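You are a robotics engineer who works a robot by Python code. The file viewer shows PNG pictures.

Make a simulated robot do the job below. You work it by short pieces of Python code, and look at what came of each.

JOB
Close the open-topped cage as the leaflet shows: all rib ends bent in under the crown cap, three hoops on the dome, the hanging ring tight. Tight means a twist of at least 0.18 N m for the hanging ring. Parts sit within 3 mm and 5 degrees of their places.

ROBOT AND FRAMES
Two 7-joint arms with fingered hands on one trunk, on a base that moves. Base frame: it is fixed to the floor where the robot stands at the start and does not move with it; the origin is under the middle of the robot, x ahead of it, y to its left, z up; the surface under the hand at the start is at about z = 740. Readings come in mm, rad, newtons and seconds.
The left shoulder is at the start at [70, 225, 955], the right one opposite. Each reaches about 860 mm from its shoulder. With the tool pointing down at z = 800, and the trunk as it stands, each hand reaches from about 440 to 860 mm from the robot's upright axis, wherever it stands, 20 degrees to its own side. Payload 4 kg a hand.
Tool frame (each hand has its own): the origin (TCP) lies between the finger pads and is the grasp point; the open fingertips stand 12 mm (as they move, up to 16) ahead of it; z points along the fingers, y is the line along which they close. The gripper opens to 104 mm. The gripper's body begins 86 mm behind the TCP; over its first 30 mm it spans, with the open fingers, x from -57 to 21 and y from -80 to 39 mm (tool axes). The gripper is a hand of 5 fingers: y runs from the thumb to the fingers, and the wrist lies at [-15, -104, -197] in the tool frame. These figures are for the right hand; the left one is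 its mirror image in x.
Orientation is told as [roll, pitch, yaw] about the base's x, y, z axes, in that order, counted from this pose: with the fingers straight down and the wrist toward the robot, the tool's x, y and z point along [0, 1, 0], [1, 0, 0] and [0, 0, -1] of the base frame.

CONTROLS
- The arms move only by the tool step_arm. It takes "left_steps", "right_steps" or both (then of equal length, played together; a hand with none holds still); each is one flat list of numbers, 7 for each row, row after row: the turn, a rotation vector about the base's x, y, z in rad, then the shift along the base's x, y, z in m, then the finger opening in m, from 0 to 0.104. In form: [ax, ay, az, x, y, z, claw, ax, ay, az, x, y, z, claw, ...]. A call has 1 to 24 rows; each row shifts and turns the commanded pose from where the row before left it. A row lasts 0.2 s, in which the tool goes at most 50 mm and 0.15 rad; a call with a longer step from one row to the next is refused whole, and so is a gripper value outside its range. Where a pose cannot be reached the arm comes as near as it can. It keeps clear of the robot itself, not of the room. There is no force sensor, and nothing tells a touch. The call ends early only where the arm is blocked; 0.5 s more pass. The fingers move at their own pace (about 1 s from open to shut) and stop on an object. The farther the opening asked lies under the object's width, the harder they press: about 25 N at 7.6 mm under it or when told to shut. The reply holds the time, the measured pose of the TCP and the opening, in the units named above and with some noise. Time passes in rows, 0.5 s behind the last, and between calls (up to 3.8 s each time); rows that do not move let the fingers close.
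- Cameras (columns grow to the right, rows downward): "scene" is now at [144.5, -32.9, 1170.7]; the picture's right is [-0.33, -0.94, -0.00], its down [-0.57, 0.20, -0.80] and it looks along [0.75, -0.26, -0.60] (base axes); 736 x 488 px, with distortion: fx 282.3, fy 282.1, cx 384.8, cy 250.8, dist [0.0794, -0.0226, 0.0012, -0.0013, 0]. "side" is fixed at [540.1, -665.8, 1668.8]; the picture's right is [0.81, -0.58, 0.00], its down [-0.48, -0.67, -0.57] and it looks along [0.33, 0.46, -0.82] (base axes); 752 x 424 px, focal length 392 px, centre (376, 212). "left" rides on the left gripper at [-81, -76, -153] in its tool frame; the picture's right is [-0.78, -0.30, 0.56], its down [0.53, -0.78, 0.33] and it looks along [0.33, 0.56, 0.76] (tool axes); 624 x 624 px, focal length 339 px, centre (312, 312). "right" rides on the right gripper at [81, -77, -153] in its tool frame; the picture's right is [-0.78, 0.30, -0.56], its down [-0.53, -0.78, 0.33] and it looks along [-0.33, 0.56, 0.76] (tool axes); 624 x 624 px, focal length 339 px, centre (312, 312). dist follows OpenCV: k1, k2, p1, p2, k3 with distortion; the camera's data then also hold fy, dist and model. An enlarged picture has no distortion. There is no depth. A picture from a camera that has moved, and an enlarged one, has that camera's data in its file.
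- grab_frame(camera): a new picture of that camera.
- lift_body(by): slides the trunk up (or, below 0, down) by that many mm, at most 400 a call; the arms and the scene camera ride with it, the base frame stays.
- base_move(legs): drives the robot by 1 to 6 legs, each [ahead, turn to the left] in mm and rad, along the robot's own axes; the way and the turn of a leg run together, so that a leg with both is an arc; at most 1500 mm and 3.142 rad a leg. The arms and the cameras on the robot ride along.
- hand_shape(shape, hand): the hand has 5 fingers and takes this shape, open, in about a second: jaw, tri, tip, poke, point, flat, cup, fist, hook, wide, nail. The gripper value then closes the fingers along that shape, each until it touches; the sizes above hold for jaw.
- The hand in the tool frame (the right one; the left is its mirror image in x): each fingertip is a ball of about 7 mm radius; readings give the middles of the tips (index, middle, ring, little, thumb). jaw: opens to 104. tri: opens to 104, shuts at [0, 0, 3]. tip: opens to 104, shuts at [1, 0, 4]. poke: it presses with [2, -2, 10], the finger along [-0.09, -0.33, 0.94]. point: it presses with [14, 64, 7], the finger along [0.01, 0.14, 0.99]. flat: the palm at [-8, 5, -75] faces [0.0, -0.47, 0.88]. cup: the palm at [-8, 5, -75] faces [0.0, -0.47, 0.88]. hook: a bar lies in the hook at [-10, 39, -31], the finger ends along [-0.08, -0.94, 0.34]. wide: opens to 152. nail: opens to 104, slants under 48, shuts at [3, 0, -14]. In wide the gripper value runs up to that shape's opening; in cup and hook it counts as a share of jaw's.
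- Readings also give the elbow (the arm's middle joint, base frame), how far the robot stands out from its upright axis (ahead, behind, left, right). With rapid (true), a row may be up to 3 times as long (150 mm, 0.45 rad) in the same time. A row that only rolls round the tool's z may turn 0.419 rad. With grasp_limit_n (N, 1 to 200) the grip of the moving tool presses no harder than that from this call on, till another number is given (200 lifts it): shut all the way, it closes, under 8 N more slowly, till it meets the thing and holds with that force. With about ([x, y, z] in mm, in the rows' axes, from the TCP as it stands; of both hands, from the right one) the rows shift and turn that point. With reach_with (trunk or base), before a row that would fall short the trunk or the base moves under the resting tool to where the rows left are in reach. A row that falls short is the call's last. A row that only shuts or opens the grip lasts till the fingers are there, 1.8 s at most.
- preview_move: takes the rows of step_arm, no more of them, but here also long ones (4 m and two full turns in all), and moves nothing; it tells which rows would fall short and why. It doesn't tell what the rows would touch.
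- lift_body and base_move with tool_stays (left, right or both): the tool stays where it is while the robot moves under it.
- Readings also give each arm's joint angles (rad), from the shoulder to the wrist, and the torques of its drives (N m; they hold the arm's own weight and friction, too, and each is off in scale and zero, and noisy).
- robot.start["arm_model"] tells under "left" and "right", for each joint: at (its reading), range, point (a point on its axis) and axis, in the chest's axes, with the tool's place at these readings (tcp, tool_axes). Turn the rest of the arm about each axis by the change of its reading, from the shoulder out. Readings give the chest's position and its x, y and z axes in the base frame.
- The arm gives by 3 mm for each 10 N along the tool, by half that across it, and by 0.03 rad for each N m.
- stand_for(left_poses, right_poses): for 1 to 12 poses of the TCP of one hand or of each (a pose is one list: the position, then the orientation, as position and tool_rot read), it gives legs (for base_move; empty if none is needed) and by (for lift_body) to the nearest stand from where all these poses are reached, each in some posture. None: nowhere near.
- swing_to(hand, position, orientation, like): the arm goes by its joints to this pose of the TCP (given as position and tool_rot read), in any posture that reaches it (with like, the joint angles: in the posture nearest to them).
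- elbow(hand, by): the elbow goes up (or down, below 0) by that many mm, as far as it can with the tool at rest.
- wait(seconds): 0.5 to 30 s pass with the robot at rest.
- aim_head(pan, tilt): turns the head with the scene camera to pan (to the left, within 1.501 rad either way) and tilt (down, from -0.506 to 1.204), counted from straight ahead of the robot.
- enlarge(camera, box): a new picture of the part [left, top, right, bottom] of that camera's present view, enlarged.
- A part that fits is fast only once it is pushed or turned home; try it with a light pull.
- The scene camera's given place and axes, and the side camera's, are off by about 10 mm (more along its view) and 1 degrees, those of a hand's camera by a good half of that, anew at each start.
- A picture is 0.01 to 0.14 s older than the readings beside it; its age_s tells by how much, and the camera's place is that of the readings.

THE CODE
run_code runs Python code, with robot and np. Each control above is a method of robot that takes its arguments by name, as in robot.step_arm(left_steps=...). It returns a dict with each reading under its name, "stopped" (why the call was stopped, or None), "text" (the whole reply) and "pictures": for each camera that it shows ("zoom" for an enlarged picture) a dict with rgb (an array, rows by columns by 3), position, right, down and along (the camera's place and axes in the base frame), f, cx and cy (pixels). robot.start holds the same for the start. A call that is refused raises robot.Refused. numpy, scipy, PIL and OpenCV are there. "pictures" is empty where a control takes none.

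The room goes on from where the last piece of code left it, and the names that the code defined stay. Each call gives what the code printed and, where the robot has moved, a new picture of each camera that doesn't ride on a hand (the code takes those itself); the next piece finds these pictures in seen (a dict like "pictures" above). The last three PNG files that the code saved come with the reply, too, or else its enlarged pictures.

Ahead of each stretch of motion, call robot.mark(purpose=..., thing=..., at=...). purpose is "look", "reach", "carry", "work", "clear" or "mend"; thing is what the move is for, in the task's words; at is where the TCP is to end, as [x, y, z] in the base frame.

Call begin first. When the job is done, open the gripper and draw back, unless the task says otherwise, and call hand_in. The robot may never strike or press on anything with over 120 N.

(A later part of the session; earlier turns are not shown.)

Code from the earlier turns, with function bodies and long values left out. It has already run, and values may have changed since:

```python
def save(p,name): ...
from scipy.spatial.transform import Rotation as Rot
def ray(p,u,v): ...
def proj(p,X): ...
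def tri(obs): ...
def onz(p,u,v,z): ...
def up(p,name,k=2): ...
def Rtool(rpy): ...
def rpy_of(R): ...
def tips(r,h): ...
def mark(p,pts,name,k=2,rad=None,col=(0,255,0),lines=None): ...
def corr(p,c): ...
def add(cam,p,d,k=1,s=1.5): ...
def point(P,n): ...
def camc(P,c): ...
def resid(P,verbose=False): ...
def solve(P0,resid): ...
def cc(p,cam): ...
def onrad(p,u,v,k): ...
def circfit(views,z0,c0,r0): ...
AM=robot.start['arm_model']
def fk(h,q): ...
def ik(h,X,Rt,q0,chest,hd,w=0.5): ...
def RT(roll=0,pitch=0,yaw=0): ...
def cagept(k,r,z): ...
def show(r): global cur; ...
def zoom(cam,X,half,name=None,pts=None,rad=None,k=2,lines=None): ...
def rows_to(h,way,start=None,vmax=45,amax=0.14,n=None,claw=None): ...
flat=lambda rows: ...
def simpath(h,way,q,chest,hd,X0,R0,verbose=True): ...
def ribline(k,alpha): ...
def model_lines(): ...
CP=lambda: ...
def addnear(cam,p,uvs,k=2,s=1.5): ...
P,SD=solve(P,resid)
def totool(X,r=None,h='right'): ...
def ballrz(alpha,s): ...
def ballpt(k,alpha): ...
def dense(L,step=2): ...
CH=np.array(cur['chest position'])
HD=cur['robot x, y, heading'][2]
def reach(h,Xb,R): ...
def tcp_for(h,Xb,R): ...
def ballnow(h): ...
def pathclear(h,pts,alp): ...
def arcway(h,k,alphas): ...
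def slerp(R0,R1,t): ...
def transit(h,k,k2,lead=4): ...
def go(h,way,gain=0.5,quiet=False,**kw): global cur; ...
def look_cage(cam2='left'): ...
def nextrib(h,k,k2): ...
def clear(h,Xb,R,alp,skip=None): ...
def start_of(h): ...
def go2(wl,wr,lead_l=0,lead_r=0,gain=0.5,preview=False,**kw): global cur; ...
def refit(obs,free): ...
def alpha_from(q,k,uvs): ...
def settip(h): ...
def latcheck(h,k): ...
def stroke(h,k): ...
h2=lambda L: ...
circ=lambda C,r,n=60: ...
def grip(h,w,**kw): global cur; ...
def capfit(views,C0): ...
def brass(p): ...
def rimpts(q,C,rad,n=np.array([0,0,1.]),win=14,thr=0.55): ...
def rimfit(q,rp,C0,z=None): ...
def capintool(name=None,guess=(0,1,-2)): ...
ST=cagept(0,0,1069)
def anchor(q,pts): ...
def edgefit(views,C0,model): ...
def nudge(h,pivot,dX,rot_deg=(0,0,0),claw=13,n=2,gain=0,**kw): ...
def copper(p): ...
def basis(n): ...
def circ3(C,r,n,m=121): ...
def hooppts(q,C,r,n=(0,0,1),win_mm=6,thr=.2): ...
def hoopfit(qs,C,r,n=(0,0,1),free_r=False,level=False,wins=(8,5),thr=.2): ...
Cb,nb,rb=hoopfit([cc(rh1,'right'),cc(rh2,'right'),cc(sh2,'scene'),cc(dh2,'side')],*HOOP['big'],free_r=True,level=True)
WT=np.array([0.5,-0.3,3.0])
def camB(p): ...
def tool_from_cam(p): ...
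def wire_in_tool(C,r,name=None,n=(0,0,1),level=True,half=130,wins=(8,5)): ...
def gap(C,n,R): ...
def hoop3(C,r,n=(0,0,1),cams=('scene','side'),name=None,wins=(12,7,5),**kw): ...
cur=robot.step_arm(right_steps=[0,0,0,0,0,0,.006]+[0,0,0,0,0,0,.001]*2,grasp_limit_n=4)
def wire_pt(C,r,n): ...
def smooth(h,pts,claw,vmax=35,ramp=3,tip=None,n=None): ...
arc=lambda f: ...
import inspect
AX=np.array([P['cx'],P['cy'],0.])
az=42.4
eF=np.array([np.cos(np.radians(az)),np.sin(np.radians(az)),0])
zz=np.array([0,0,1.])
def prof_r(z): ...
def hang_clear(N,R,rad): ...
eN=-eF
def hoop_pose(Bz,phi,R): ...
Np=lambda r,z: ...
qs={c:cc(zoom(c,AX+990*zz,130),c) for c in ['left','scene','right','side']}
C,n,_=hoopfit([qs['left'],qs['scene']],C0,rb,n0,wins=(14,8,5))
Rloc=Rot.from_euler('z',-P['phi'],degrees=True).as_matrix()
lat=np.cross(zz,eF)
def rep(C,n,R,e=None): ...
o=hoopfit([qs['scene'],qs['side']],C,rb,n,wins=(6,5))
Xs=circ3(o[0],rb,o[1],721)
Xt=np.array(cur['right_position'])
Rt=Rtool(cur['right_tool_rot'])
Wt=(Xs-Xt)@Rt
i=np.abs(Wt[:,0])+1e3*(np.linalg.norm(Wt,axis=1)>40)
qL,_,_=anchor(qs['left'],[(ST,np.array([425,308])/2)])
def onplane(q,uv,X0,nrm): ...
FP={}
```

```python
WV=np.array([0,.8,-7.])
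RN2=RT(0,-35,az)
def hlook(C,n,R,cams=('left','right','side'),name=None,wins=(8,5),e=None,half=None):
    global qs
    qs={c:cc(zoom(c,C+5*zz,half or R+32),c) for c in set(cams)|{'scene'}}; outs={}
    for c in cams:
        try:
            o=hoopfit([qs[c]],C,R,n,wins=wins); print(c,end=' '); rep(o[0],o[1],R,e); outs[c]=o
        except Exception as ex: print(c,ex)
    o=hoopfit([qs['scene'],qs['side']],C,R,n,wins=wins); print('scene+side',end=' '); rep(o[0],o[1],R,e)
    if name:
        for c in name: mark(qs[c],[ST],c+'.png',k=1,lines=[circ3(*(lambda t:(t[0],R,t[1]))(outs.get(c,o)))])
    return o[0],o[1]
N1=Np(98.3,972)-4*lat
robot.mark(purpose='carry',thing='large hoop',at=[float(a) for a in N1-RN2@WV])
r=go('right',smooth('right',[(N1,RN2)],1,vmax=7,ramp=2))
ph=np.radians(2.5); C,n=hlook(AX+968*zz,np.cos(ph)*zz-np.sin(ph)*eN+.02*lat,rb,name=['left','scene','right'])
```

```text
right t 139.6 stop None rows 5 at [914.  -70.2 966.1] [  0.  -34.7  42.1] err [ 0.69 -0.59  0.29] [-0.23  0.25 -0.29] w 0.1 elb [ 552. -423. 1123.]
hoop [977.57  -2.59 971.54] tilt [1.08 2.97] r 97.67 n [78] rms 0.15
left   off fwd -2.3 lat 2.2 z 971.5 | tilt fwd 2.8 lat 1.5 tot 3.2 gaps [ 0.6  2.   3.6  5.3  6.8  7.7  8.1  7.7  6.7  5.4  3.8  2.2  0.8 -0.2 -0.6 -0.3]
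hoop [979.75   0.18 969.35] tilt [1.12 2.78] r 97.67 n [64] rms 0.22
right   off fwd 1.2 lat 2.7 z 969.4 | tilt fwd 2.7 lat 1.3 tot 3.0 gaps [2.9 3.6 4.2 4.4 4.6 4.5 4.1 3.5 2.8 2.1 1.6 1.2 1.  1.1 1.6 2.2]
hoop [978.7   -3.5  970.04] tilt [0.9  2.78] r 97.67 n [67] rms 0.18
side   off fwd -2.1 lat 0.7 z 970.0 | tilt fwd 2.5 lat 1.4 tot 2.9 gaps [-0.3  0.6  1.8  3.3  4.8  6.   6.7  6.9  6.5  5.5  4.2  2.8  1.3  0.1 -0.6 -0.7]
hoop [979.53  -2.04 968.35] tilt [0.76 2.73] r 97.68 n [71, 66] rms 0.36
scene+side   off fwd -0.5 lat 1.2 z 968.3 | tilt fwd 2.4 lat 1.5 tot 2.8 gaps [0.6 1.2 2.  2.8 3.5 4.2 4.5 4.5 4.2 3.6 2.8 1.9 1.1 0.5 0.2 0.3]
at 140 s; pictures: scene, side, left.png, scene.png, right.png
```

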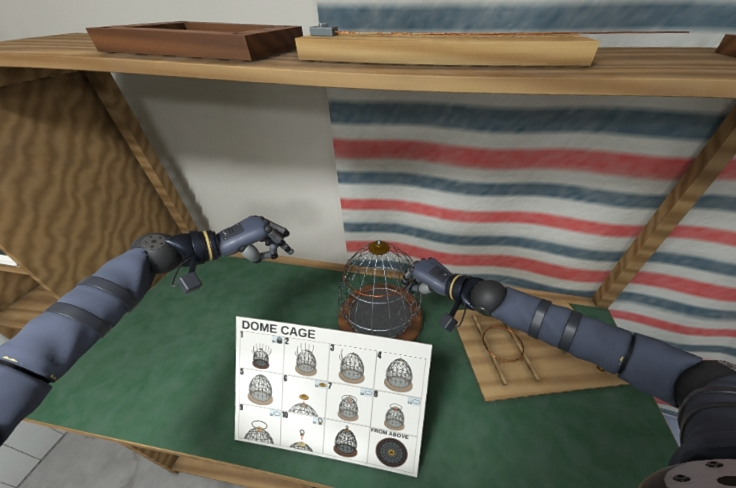

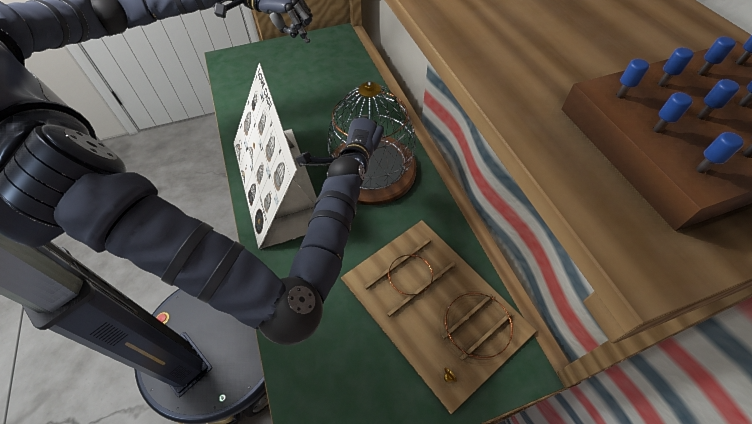

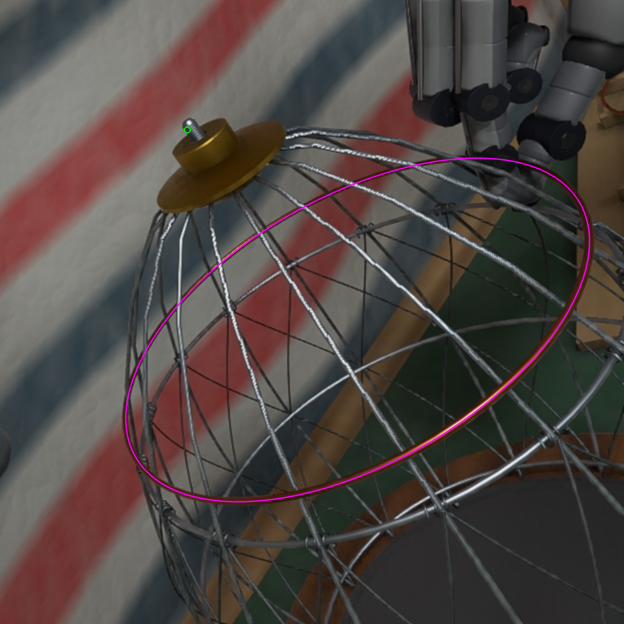

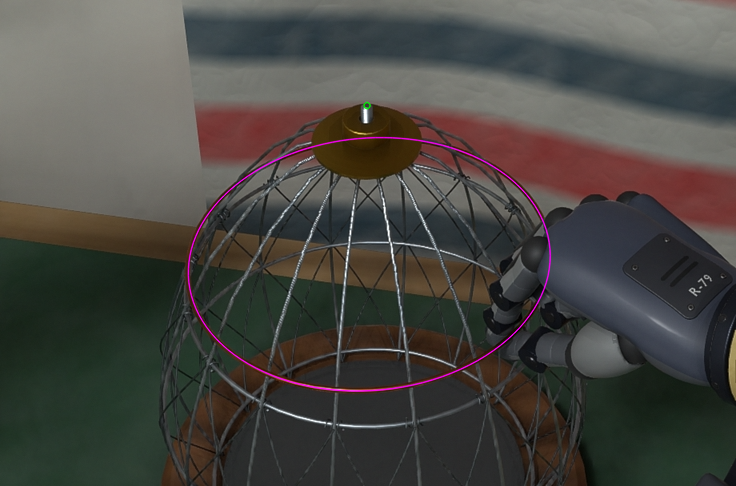

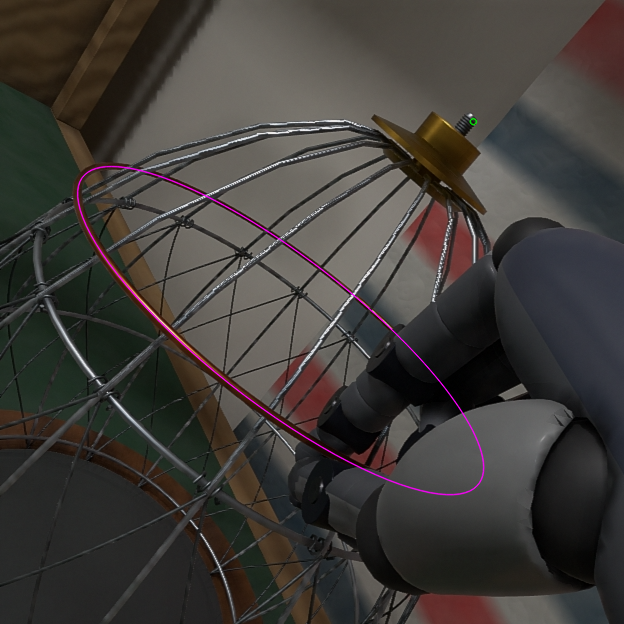

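```python
X0,R0=start_of('right')
Xa=X0-4*zz-1.5*lat
robot.mark(purpose='carry',thing='large hoop',at=[float(a) for a in Xa])
r=go('right',[(Xa,R0,1,2.5)],gain=0)
Xb=Xa+4*eN+2*zz; Xc=Xb+32*zz
robot.mark(purpose='clear',thing='large hoop',at=[float(a) for a in Xc])
r=go('right',[(Xa+1.3*eN+.7*zz,R0,6,5),(Xa+2.7*eN+1.3*zz,R0,11,5),(Xb,R0,15,5),(Xb+.01,R0,15,5),(Xb+6*zz,R0,15,7),(Xb+17*zz,R0,15,12),(Xc,R0,15,16)],gain=0.3)
C,n=hlook(AX+963*zz,zz+.01*eF+.02*lat,rb,name=['left','scene','right'])
```

```text
right t 140.4 stop None rows 2 at [914.2 -71.8 961.4] [  0.  -34.7  42.1] err [-0.47 -0.79 -0.55] [-0.11  0.12 -0.14] w 0.1 elb [ 550. -420. 1122.]
right t 142.2 stop None rows 7 at [911.8 -73.5 995.8] [  0.  -34.7  42.1] err [ 0.09  0.21 -0.15] [-0.11  0.12 -0.14] w 17.3 elb [ 553. -430. 1136.]
hoop [978.74  -2.35 966.54] tilt [0.06 1.1 ] r 97.67 n [78] rms 0.19
left   off fwd -1.3 lat 1.6 z 966.5 | tilt fwd 0.8 lat 0.8 tot 1.1 gaps [ 0.7  1.4  2.2  2.8  3.3  3.5  3.4  3.   2.5  1.8  1.   0.4 -0.1 -0.4 -0.3  0.1]
hoop [980.7   -1.14 963.42] tilt [0.26 1.08] r 97.67 n [70] rms 0.1
right   off fwd 1.0 lat 1.1 z 963.4 | tilt fwd 0.9 lat 0.6 tot 1.1 gaps [ 1.1  1.2  1.1  1.   0.8  0.5  0.2 -0.1 -0.2 -0.3 -0.3 -0.1  0.1  0.4  0.6  0.9]
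hoop [979.81  -3.66 965.16] tilt [-0.06  1.06] r 97.67 n [69] rms 0.18
side   off fwd -1.4 lat -0.1 z 965.2 | tilt fwd 0.7 lat 0.8 tot 1.1 gaps [-0.7 -0.4  0.1  0.7  1.5  2.1  2.6  2.8  2.8  2.5  2.   1.3  0.6  0.  -0.5 -0.7]
hoop [980.76  -1.94 963.13] tilt [-0.1   0.91] r 97.68 n [67, 70] rms 0.35
scene+side   off fwd 0.5 lat 0.5 z 963.1 | tilt fwd 0.5 lat 0.7 tot 0.9 gaps [0.4 0.4 0.3 0.3 0.3 0.2 0.2 0.2 0.2 0.2 0.3 0.3 0.4 0.4 0.5 0.4]
at 142 s; pictures: scene, side, left.png, scene.png, right.png
```

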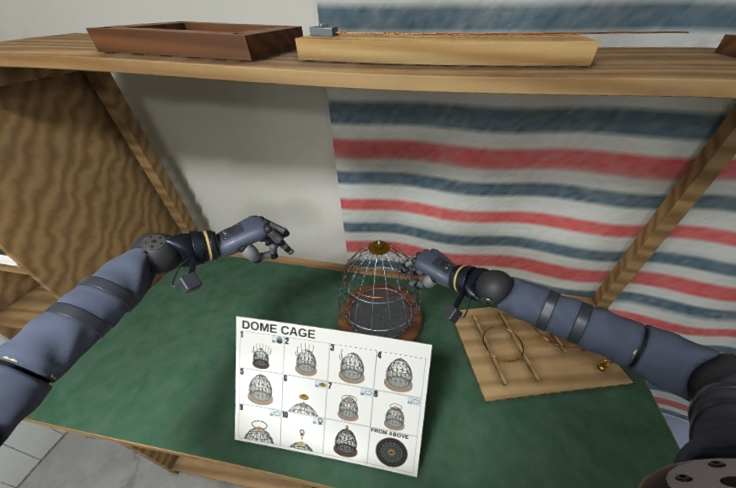

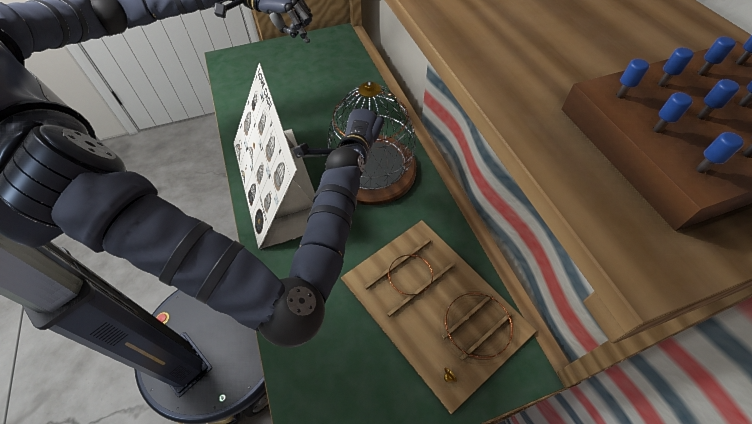

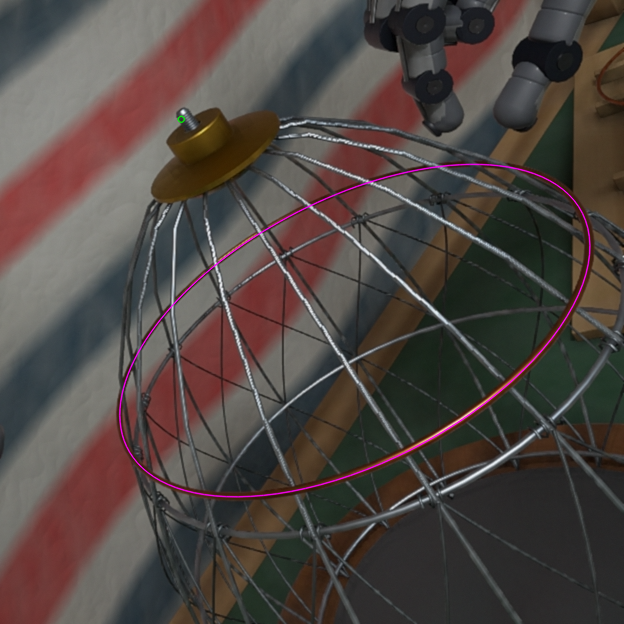

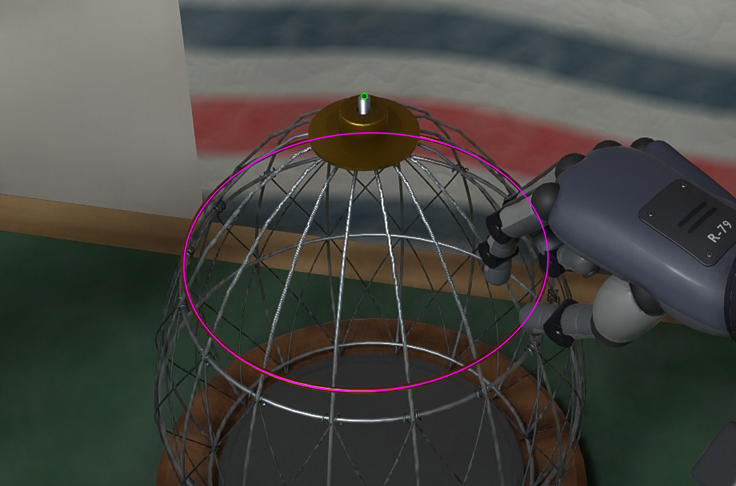

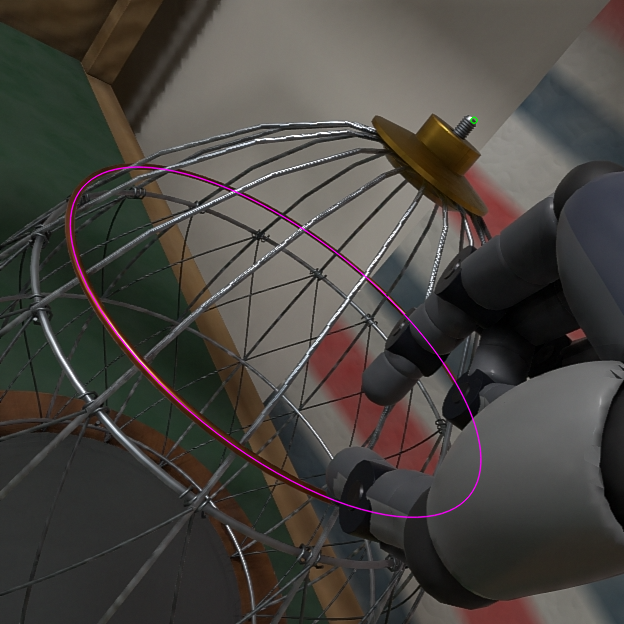

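```python
HB=(C.copy(),n.copy())
print(cur['right_fingertips'],WT)
rm=76.2
qd=cc(zoom('side',np.array([906,-548.3,761.5]),110),'side')
Cm,nm,_=hoopfit([qd],np.array([906,-548.3,761.5]),rm,level=True,wins=(12,7,5))
hoopfit([qd],Cm,rm,level=False,wins=(5,))
mark(qd,[Cm],'d.png',k=2,lines=[circ3(Cm,rm,zz)])
Xg=np.array([Cm[0]-rm,Cm[1],760.])
for pit in (0,-8,-15):
    Rg=RT(0,pit,0); X0,R0=start_of('right')
    q=simpath('right',[(X0+[-15,-40,25],RT(0,-33,35)),([870,-260,1000],RT(0,-25,18)),([835,-480,880],RT(0,pit-3,2)),(Xg+[0,0,45],Rg),(Xg,Rg)],np.array(cur['right_joint angles']),CH,HD,X0,R0)
    print()
print(AM['right']['range'])
```

```text
[[0.2, 13.9, 3.4], [-7.5, -3.8, -47.1], [-25.7, -6.2, -55.0], [-37.3, -8.1, -62.4], [0.4, -15.4, 1.9]] [ 0.5 -0.3  3. ]
hoop [ 905.61 -548.39  762.91] tilt [-0.  0.] r 76.2 n [117] rms 0.12
hoop [ 905.64 -548.37  762.81] tilt [-0.06  0.04] r 76.2 n [118] rms 0.13
[ 897. -114. 1021.] 0.0 [ 0.3   1.1  -0.56  1.98  0.57 -0.39  0.54] elb [ 519. -450. 1143.] wr [ 746. -238. 1129.]
[ 870. -260. 1000.] 0.0 [-0.37  1.3   0.03  2.02  0.44 -0.42  0.85] elb [ 450. -493. 1202.] wr [ 705. -329. 1135.]
[ 835. -480.  880.] 0.1 [-1.08  1.63  0.3   1.46  1.5  -0.1   0.24] elb [ 496. -495. 1285.] wr [ 721. -499. 1072.]
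[ 829. -548.  805.] 52.1 [-1.13  1.79  0.    1.33  1.43  0.16  0.55] elb [ 536. -479. 1303.] wr [ 696. -540. 1043.]
[ 829. -548.  760.] 89.4 [-1.13  1.76  0.    1.38  1.79  0.16  0.15] elb [ 525. -484. 1298.] wr [ 679. -533. 1032.]

[ 897. -114. 1021.] 0.0 [ 0.3   1.1  -0.56  1.98  0.57 -0.39  0.54] elb [ 519. -450. 1143.] wr [ 746. -238. 1129.]
[ 870. -260. 1000.] 0.0 [-0.37  1.3   0.03  2.02  0.44 -0.42  0.85] elb [ 450. -493. 1202.] wr [ 705. -329. 1135.]
[ 835. -480.  880.] 0.0 [-0.75  1.47  0.06  1.5   0.72 -0.06  0.85] elb [ 457. -502. 1253.] wr [ 695. -500. 1054.]
[ 829. -548.  805.] 0.1 [ 0.27  1.35 -1.1   1.05  0.26  0.2   1.36] elb [ 494. -484. 1206.] wr [ 699. -563.  986.]
[ 829. -548.  760.] 0.0 [ 0.29  1.2  -1.09  0.85  0.24  0.27  1.32] elb [ 505. -465. 1163.] wr [ 699. -563.  941.]

[ 897. -114. 1021.] 0.0 [ 0.3   1.1  -0.56  1.98  0.57 -0.39  0.54] elb [ 519. -450. 1143.] wr [ 746. -238. 1129.]
[ 870. -260. 1000.] 0.0 [-0.37  1.3   0.03  2.02  0.44 -0.42  0.85] elb [ 450. -493. 1202.] wr [ 705. -329. 1135.]
[ 835. -480.  880.] 0.0 [-0.73  1.29  0.16  1.51  0.55 -0.04  0.83] elb [ 418. -499. 1210.] wr [ 675. -501. 1035.]
[ 829. -548.  805.] 0.0 [-0.12  1.27 -0.57  1.06  0.38  0.22  1.07] elb [ 464. -483. 1180.] wr [ 677. -563.  968.]
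[ 829. -548.  760.] 0.0 [ 0.03  1.13 -0.7   0.85  0.29  0.3   1.09] elb [ 477. -462. 1138.] wr [ 677. -563.  923.]

[[-1.15192, 2.96706], [-0.40143, 2.56563], [-2.56563, 2.56563], [0.03491, 2.51327], [-2.86234, 2.86234], [-2.00713, 2.00713], [-3.00197, 3.00197]]
at 142 s; pictures: d.png
```

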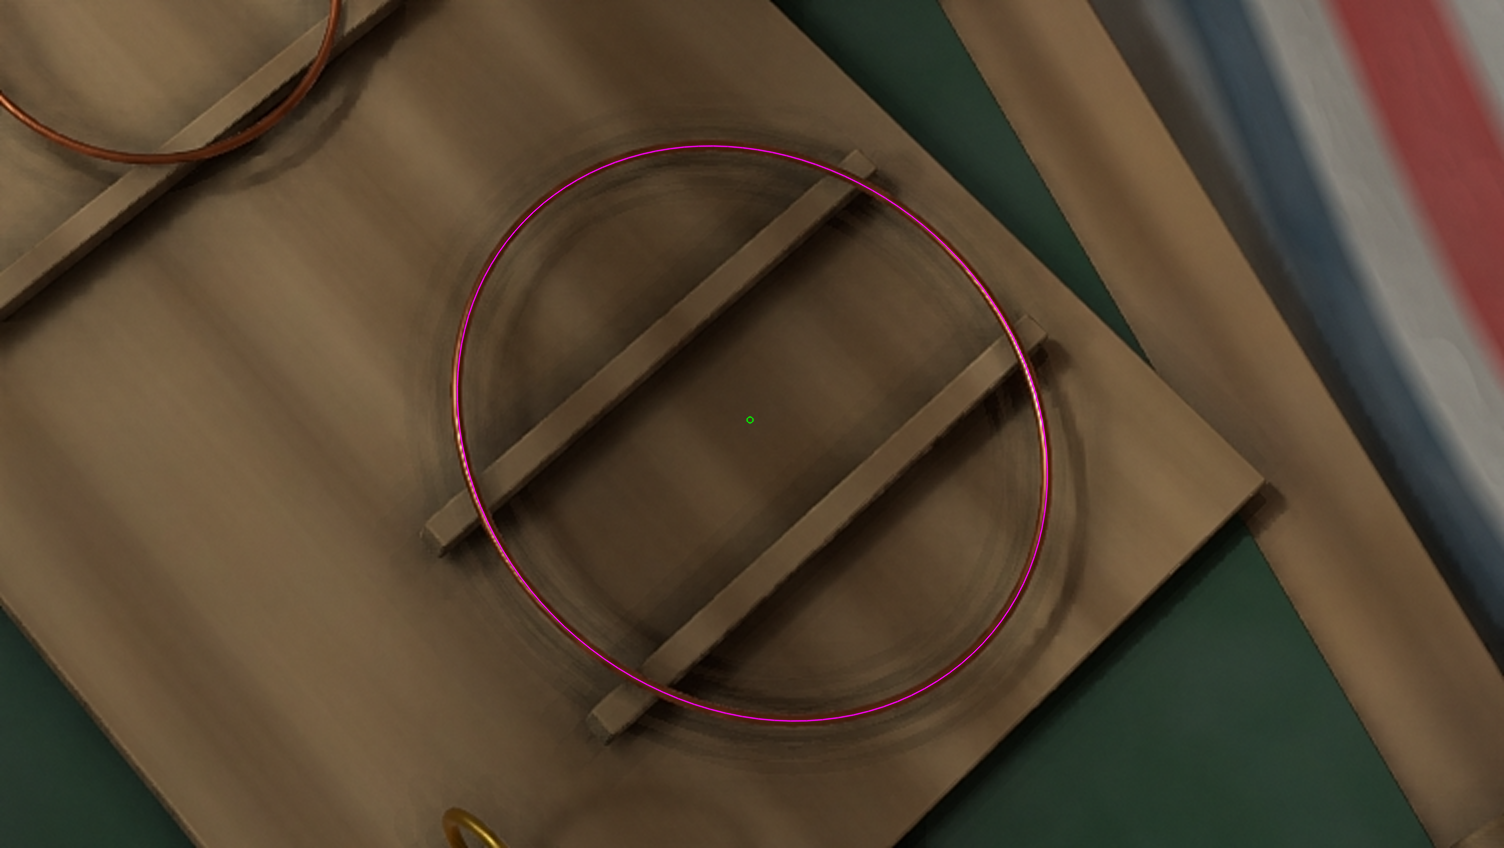

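```python
Cm=np.array([906.1,-548.2,761.5]); RM=RT(0,-12,0)
WG=np.array([0.3,-.5,-2.])   # where the wire is to lie in the tool before closing
Wm=Cm-[rm,0,0]
X0,R0=start_of('right')
pts=[(X0+R0@WG+[-14,-35,22],RT(0,-33,36)),([868,-250,1000],RT(0,-25,20)),([836,-480,875],RT(0,-15,4)),(Wm+[0,0,28],RM)]
way=smooth('right',pts,12,vmax=44,ramp=3,tip=WG)
rows=rows_to('right',way,start=start_of('right')); print(len(rows))
pv=robot.preview_move(right_steps=flat(rows)); print(pv['text'])
if 'every row is in reach' in pv['text']:
    robot.mark(purpose='reach',thing='mid hoop',at=[float(a) for a in Wm-RM@WG])
    r=go('right',way); print(r['right_joint angles'],r['right_fingertips'])
    qd=cc(zoom('side',Cm,110),'side'); hoopfit([qd],Cm,rm,level=True,wins=(12,7,5))
    C2,n2,W2=wire_in_tool(Cm,rm,'r.png',half=110)
    zoom('side',Wm,50,'d.png',k=1)
```

```text
15
every row is in reach
right fingertips at the last pose, as now bent (base frame): [[845.0, -549.0, 787.0], [816.0, -557.0, 833.0], [812.0, -574.0, 840.0], [809.0, -586.0, 847.0], [816.0, -549.0, 783.0]]
right t 145.7 stop None rows 15 at [ 829.3 -549.6  789.8] [  0.2 -12.1   0.1] err [-1.5  -1.1   2.15] [ 0.22 -0.15  0.11] w 15.0 elb [ 480. -477. 1174.]
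[0.072, 1.264, -0.826, 0.977, 0.34, 0.248, 1.173] [[1.1, 12.5, 4.3], [-7.5, -3.8, -47.1], [-25.7, -6.2, -55.0], [-37.3, -8.1, -62.4], [0.0, -14.1, 3.1]]
hoop [ 905.52 -548.4   763.13] tilt [-0.  0.] r 76.2 n [92] rms 0.12
hoop [ 906.91 -549.02  761.52] tilt [ 0. -0.] r 76.2 n [74] rms 0.07
wire in tool [ 0.18 -5.21 26.68] centre [ 1.99 69.27 42.69] normal [ 0.    0.21 -0.98]
at 146 s; pictures: scene, side, r.png, d.png
```

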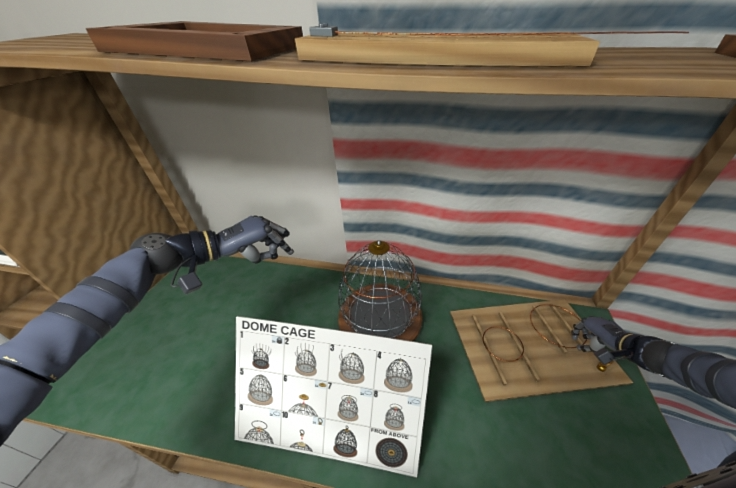

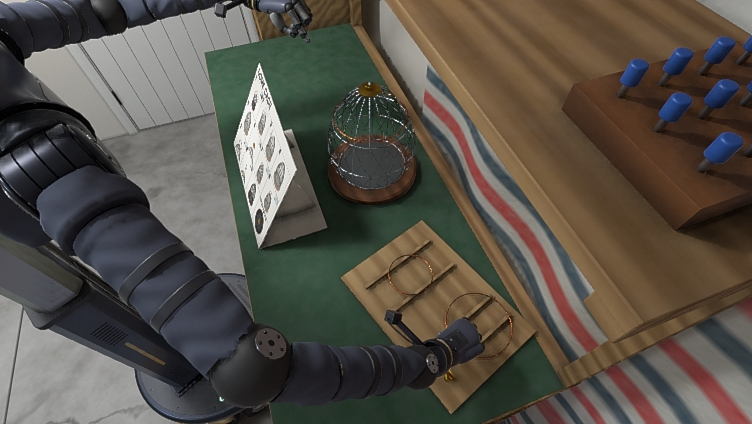

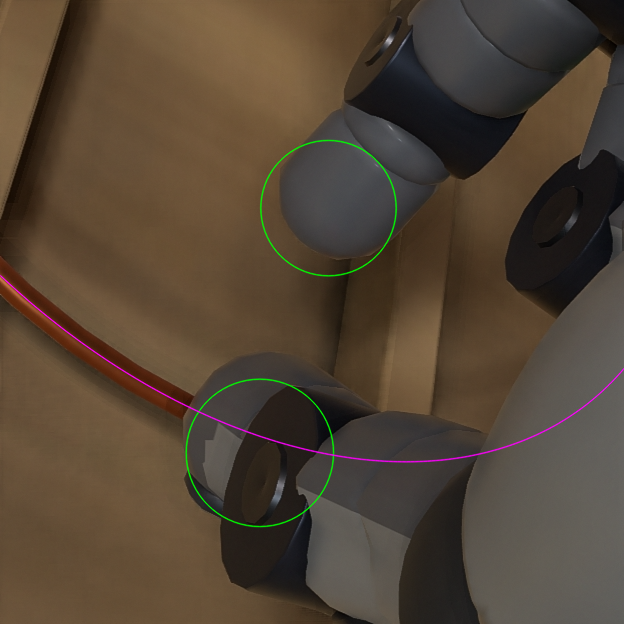

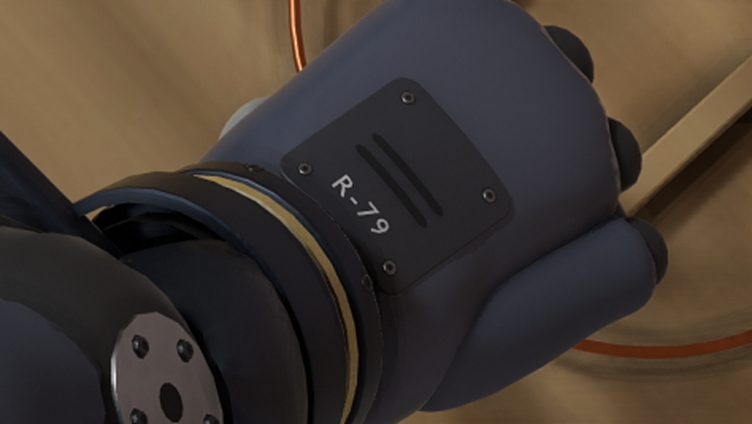

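```python
X0,R0=start_of('right'); Rm_=Rtool(cur['right_tool_rot'])
dX=Rm_@(W2-np.array([0.3,-.6,-.3])); print(dX)
X1=X0+dX
robot.mark(purpose='reach',thing='mid hoop',at=[float(a) for a in X1])
r=go('right',[(X0+dX*.55,R0,12,16),(X0+dX*.88,R0,12,10),(X1,R0,12,5),(X1-.4*zz,R0,6,5),(X1-.8*zz,R0,6,5),(X1-1.2*zz,R0,1,5),(X1-1.21*zz,R0,1,5),(X1-1.22*zz,R0,1,5)],gain=.3,grasp_limit_n=4)
print(r['right_fingertips'])
C2,n2,W2=wire_in_tool(Cm,rm,'r.png',half=110,level=False)
zoom('scene',Wm,60,'s.png',k=1)
```

```text
[  1.17  -0.01 -27.34]
right t 148.6 stop None rows 8 at [ 830.4 -548.3  760.8] [  0.1 -12.1   0.1] err [-0.83  0.76  0.64] [ 0.   -0.07  0.03] w 5.7 elb [ 491. -464. 1150.]
[[2.0, 6.8, 3.3], [-8.1, -4.2, -54.8], [-24.8, -6.1, -61.8], [-35.5, -7.1, -67.9], [1.5, -6.9, 1.4]]
hoop [ 909.31 -548.14  761.37] tilt [ 0.14 -0.11] r 76.2 n [81] rms 0.1
wire in tool [0.82 2.85 0.23] centre [ 0.61 77.36 16.2 ] normal [ 0.    0.21 -0.98]
at 149 s; pictures: scene, side, r.png, s.png
```

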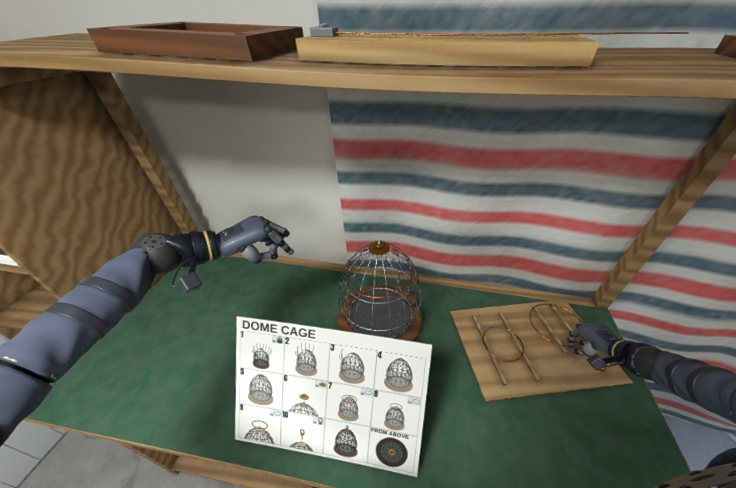

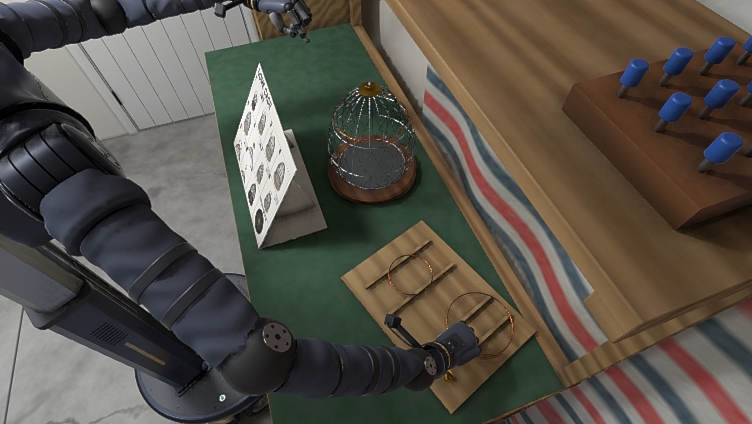

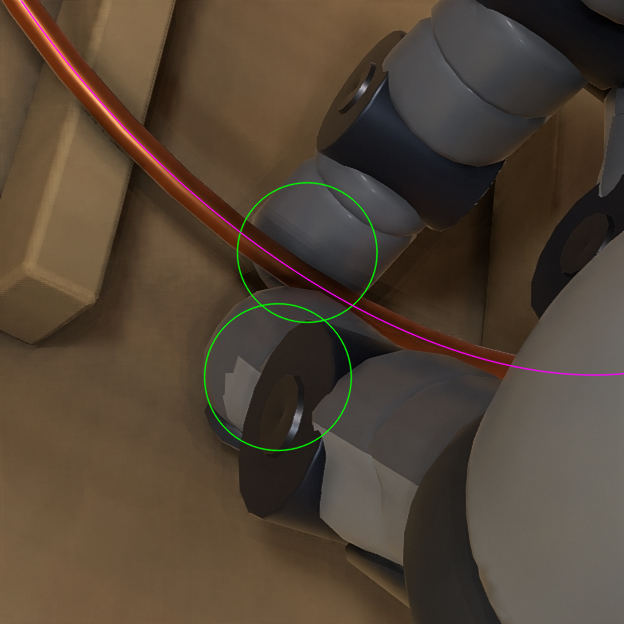

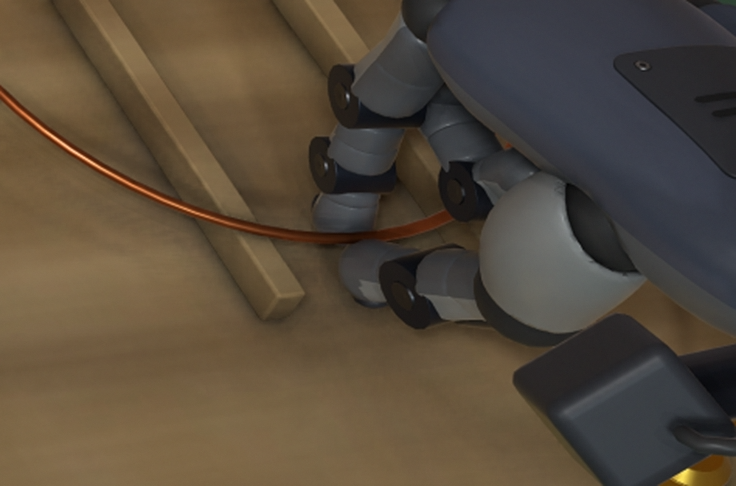

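```python
X0,R0=start_of('right'); WV2=np.array([0.8,0.3,-2.]); W0=X0+R0@WV2
Lm=148.2; pivm=W0+[Lm,0,0]
arcm=lambda f:pivm+Lm*np.array([-np.cos(np.radians(f)),0,np.sin(np.radians(f))])-np.array([3*min(1,f/15),0,0])
pts=[(arcm(10),RT(0,-13,0)),(arcm(22),RT(0,-16,0)),(arcm(35),RT(0,-19,0))]
way=smooth('right',pts,1,vmax=20,ramp=2,tip=WV2)
robot.mark(purpose='carry',thing='mid hoop',at=[float(a) for a in way[-1][0]])
r=go('right',way); print(r['right_fingertips'])
f=np.radians(35); Cg=pivm+[-3,0,0]+72*np.array([-np.cos(f),0,np.sin(f)]); ng=np.array([np.sin(f),0,np.cos(f)])
C2,n2,W2=wire_in_tool(Cg,rm,'r.png',n=ng,half=110,level=False,wins=(10,6,5))
zoom('scene',arcm(35),60,'s.png',k=1)
```

```text
right t 150.3 stop None rows 6 at [ 857.3 -548.6  842.9] [ -0.1 -19.    0. ] err [ 2.28  0.24 -2.49] [-0.05  0.04 -0.02] w 6.9 elb [ 466. -488. 1194.]
[[2.5, 5.5, 2.0], [-8.1, -4.2, -54.8], [-24.8, -6.1, -61.8], [-35.5, -7.1, -67.9], [1.8, -5.0, 0.9]]
hoop [ 918.77 -547.46  804.69] tilt [36.98  2.84] r 76.2 n [68] rms 0.04
wire in tool [ 0.62  2.26 -6.71] centre [ 2.01 45.   56.36] normal [ 0.04  0.83 -0.56]
at 150 s; pictures: scene, side, r.png, s.png
```

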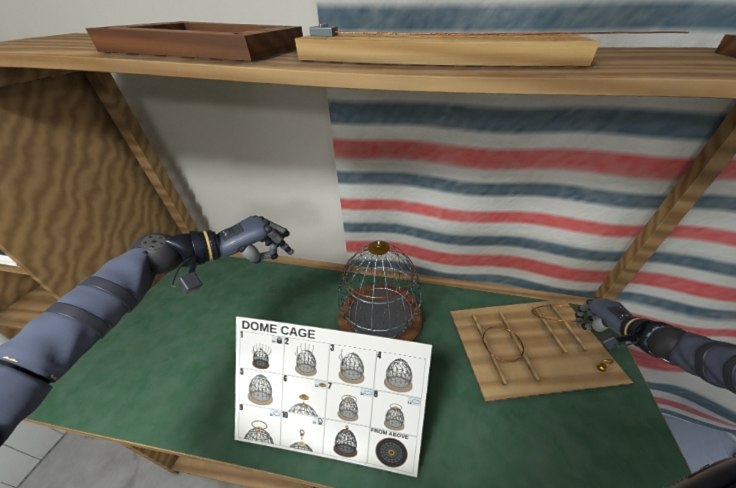

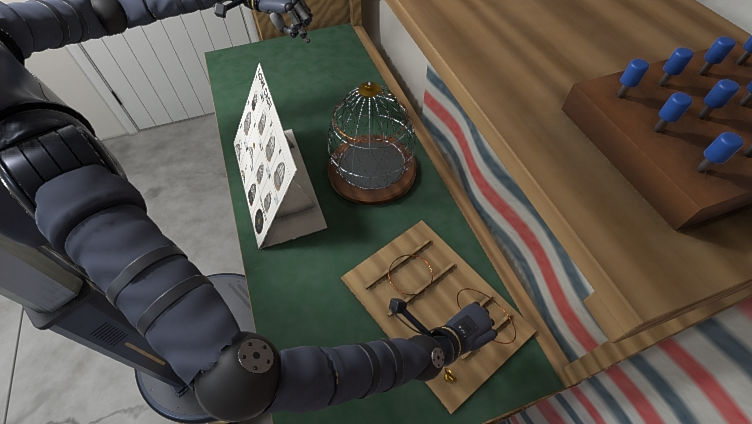

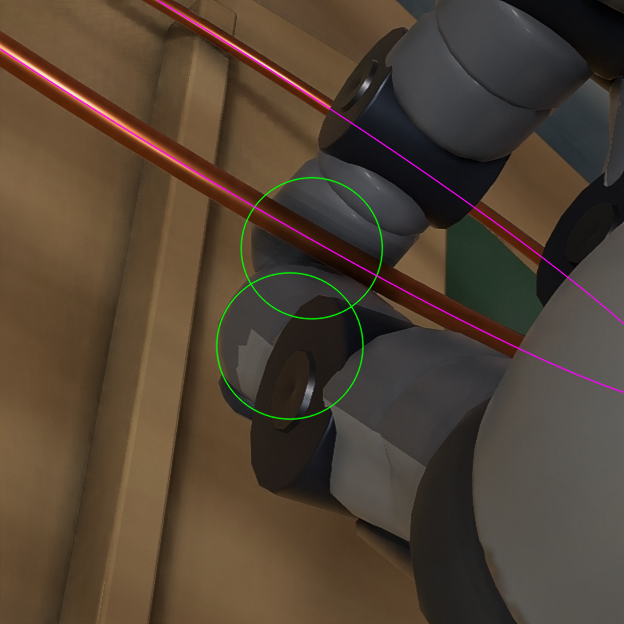

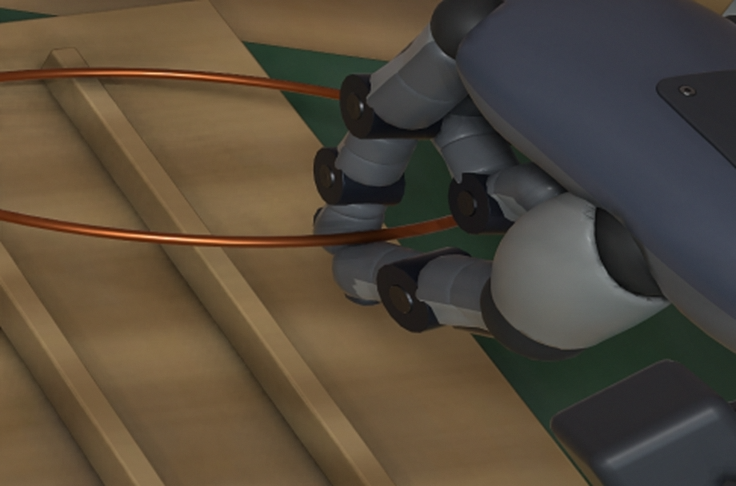

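```python
for ph,Bz in [(90,1026),(75,1022),(60,1017),(45,1012),(30,1007),(20,1004),(12,1002),(8,1001),(4,1000),(2,999.8),(0.5,999.6)]:
    rB,rN,zN,g=hoop_pose(Bz,ph,rm); print(ph,'B',round(rB,1),Bz,'N',round(rN,1),round(zN,1),g.round(1)[[15,0,1,2,3,4,5,6]])
WV=np.array([0.5,.5,-6.5])
pts=[(arcm(55)+[0,0,3],RT(0,-21,0)),(arcm(75)+[0,0,3],RT(0,-23,0)),(arcm(88)+[0,0,9],RT(0,-24,0)),((980,-530,970),RT(0,-25,0)),((1005,-410,1070),RT(0,-27,0)),((1050,-220,1165),RT(0,-30,0)),((1068,-60,1185),RT(0,-30,8)),((1060,12,1186),RT(0,-30,25)),(AX+78*eF+1182*zz,RT(0,-30,az))]
way=smooth('right',pts,1,vmax=35,ramp=4)
q=simpath('right',way[::2]+[way[-1]],np.array(cur['right_joint angles']),CH,HD,*start_of('right'))
rows=rows_to('right',way,start=start_of('right')); print(len(way),len(rows))
print([round(hang_clear(w[0]+w[1]@WV,w[1],rm)) for w in way])
print([round(w[0]@[.9636,-.267,0]) for w in way])
```

```text
90 B 51.8 1026 N -51.8 1178.4 [ -5.4 -14.1 -29.1 -46.5  53.7  57.5  60.6  62.2]
75 B 56.2 1022 N -16.8 1169.2 [ -5.4 -14.  -28.9  41.2  57.5  62.6  65.8  67.6]
60 B 61.8 1017 N 14.4 1149.0 [ -5.4 -13.5 -27.7  39.5  56.3  68.5  72.2  74.4]
45 B 66.0 1012 N 41.8 1119.8 [ 0.   6.4 18.  33.  47.9 59.9 69.7 75. ]
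30 B 70.0 1007 N 62.0 1083.2 [ 0.   4.4 12.3 22.4 33.2 41.7 46.4 48.9]
20 B 72.4 1004 N 70.8 1056.1 [ 0.   2.9  8.2 14.5 21.4 27.6 31.8 33.7]
12 B 74.1 1002 N 75.0 1033.7 [ 0.   1.7  4.8  8.7 12.5 15.8 18.5 20. ]
8 B 74.9 1001 N 76.0 1022.2 [ 0.   1.1  3.2  5.7  8.4 10.7 12.3 13.2]
4 B 75.7 1000 N 76.3 1010.6 [0.  0.5 1.5 2.8 4.1 5.3 6.2 6.7]
2 B 75.9 999.8 N 76.4 1005.1 [0.  0.3 0.8 1.4 2.1 2.8 3.2 3.5]
0.5 B 76.1 999.6 N 76.3 1000.9 [0.  0.1 0.2 0.4 0.6 0.8 0.9 1. ]
[ 862. -549.  851.] 0.0 [-0.12  1.33 -0.53  1.11  0.48  0.21  1.01] elb [ 469. -489. 1199.] wr [ 698. -564. 1003.]
[ 893. -549.  881.] 0.0 [ 0.09  1.36 -0.69  1.09  0.38  0.2   1.14] elb [ 484. -487. 1209.] wr [ 725. -563. 1027.]
[ 960. -549.  908.] 0.0 [ 0.6   1.27 -1.09  0.88  0.06  0.25  1.47] elb [ 532. -467. 1199.] wr [ 785. -563. 1047.]
[ 982. -532.  962.] 0.0 [ 0.86  1.35 -1.33  1.01 -0.09  0.17  1.69] elb [ 534. -475. 1233.] wr [ 804. -546. 1097.]
[ 993. -488. 1011.] 0.0 [ 1.57  1.4  -2.07  1.23 -0.17  0.01  1.92] elb [ 535. -480. 1280.] wr [ 813. -503. 1143.]
[1004. -429. 1052.] 0.0 [ 2.07  1.34 -2.55  1.43  0.22 -0.16  1.63] elb [ 543. -475. 1316.] wr [ 822. -444. 1181.]
[1017. -372. 1089.] 0.0 [ 2.15  1.28 -2.55  1.55  0.37 -0.32  1.53] elb [ 557. -466. 1334.] wr [ 833. -387. 1215.]
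[1033. -312. 1124.] 0.0 [ 2.17  1.17 -2.51  1.61  0.42 -0.45  1.57] elb [ 581. -447. 1355.] wr [ 846. -327. 1246.]
[1048. -250. 1151.] 0.0 [ 2.16  1.03 -2.45  1.63  0.46 -0.57  1.63] elb [ 610. -418. 1377.] wr [ 859. -265. 1270.]
[1058. -185. 1166.] 0.0 [ 2.12  0.88 -2.4   1.62  0.52 -0.66  1.68] elb [ 640. -381. 1393.] wr [ 869. -201. 1284.]
[1068. -115. 1175.] 0.0 [ 2.09  0.73 -2.35  1.57  0.58 -0.68  1.7 ] elb [ 666. -338. 1404.] wr [ 880. -142. 1294.]
[1071.  -48. 1179.] 0.0 [ 2.06  0.61 -2.32  1.51  0.61 -0.64  1.69] elb [ 683. -302. 1408.] wr [ 887.  -94. 1298.]
[1063.   12. 1180.] 0.0 [ 2.04  0.56 -2.31  1.44  0.6  -0.38  1.61] elb [ 690. -285. 1407.] wr [ 897.  -81. 1299.]
[1049.   43. 1178.] 0.0 [ 2.03  0.53 -2.34  1.4   0.59 -0.14  1.56] elb [ 692. -278. 1407.] wr [ 907.  -83. 1297.]
[1041.   51. 1176.] 0.0 [ 2.03  0.53 -2.35  1.38  0.58 -0.04  1.54] elb [ 693. -278. 1406.] wr [ 911.  -87. 1295.]
[1041.   51. 1176.] 0.0 [ 2.03  0.53 -2.35  1.38  0.58 -0.04  1.54] elb [ 693. -278. 1406.] wr [ 911.  -87. 1295.]
29 29
[376, 373, 370, 366, 363, 360, 347, 330, 306, 279, 256, 236, 217, 201, 185, 169, 153, 134, 113, 92, 73, 59, 46, 38, 37, 36, 34, 32, 31]
[977, 988, 1007, 1037, 1071, 1087, 1088, 1088, 1087, 1084, 1082, 1080, 1079, 1079, 1079, 1078, 1076, 1073, 1069, 1065, 1059, 1053, 1044, 1033, 1021, 1009, 999, 993, 989]
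at 150 s; pictures: none, as the robot has not moved
```

```python
p=cc(robot.grab_frame(camera='side')['pictures']['side'],'side'); ps=cc(robot.grab_frame(camera='scene')['pictures']['scene'],'scene')
V=np.array([.9636,-.267,0]); U=np.array([.267,.9636,0])
for uv in [(566,370),(572,386)]:
    X=onplane(p,uv,740*zz,zz); print(X.round(),X@V,X@U)
X=onplane(ps,(596,303),740*zz,zz); print(X.round(),X@V,X@U)
ptsA=pts[:4]+[((1002,-430,1055),RT(0,-27,0))]
wayA=smooth('right',ptsA,1,vmax=33,ramp=3)
pv=robot.preview_move(right_steps=flat(rows_to('right',wayA,start=start_of('right')))); print({k:v for k,v in pv.items() if k!='pictures'}, len(wayA))
```

```text
[1001. -735.  740.] 1161.0397709882702 -440.75094045243634
[ 985. -764.  740.] 1153.5980829596365 -473.4927865642327
[ 993. -736.  740.] 1153.7278484939998 -443.5418997365522
{'stopped': None, 'text': 'every row is in reach\nright fingertips at the last pose, as now bent (base frame): [[1009.0, -429.0, 1050.0], [975.0, -439.0, 1096.0], [970.0, -456.0, 1102.0], [967.0, -467.0, 1106.0], [1000.0, -430.0, 1046.0]]', 'every row is in reach': '', 'right fingertips at the last pose, as now bent (base frame)': [[1009.0, -429.0, 1050.0], [975.0, -439.0, 1096.0], [970.0, -456.0, 1102.0], [967.0, -467.0, 1106.0], [1000.0, -430.0, 1046.0]]} 12
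at 150 s; pictures: scene, side
```

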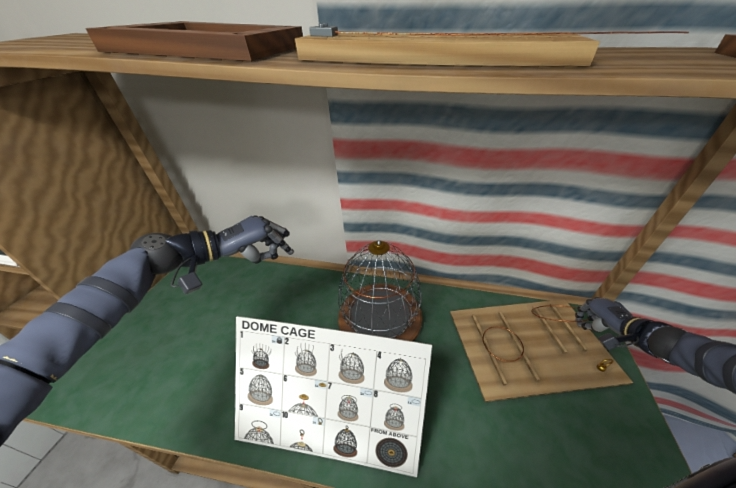

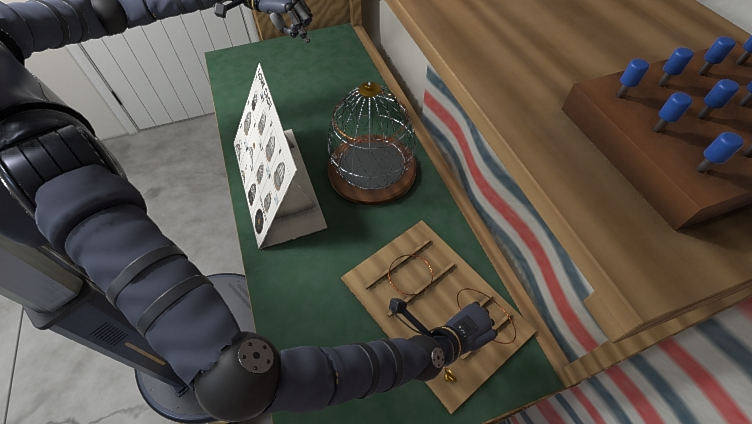

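```python
robot.mark(purpose='carry',thing='mid hoop',at=[float(a) for a in way[-1][0]])
r=go('right',wayA); print(r['right_joint angles'],r['right_fingertips'])
if r['right_elbow'][2]<1285 and not r['stopped']:
    wayB=smooth('right',[((1020,-340,1112),RT(0,-28,0))]+pts[5:],1,vmax=35,ramp=4)
    q=simpath('right',wayB[::3]+[wayB[-1]],np.array(cur['right_joint angles']),CH,HD,*start_of('right'))
    r=go('right',wayB); print(r['right_joint angles'],r['right_fingertips'])
N0=np.array(r['right_position'])+Rtool(r['right_tool_rot'])@WV
zoom('left',N0-[0,0,110],150,'l.png',k=1); zoom('scene',N0-[0,0,110],150,'s.png',k=1)
```

```text
right t 153.4 stop None rows 12 at [1005.2 -429.7 1049.5] [  0.  -27.3  -0.2] err [0.69 0.8  0.52] [-0.   -0.27 -0.23] w 0.0 elb [ 546. -474. 1319.]
[2.084, 1.333, -2.581, 1.424, 0.061, -0.164, 1.799] [[2.2, 2.4, 3.7], [-9.1, -4.4, -55.2], [-24.7, -5.1, -61.6], [-35.5, -7.1, -67.9], [0.6, -5.4, 2.6]]
at 153 s; pictures: scene, side, l.png, s.png
```

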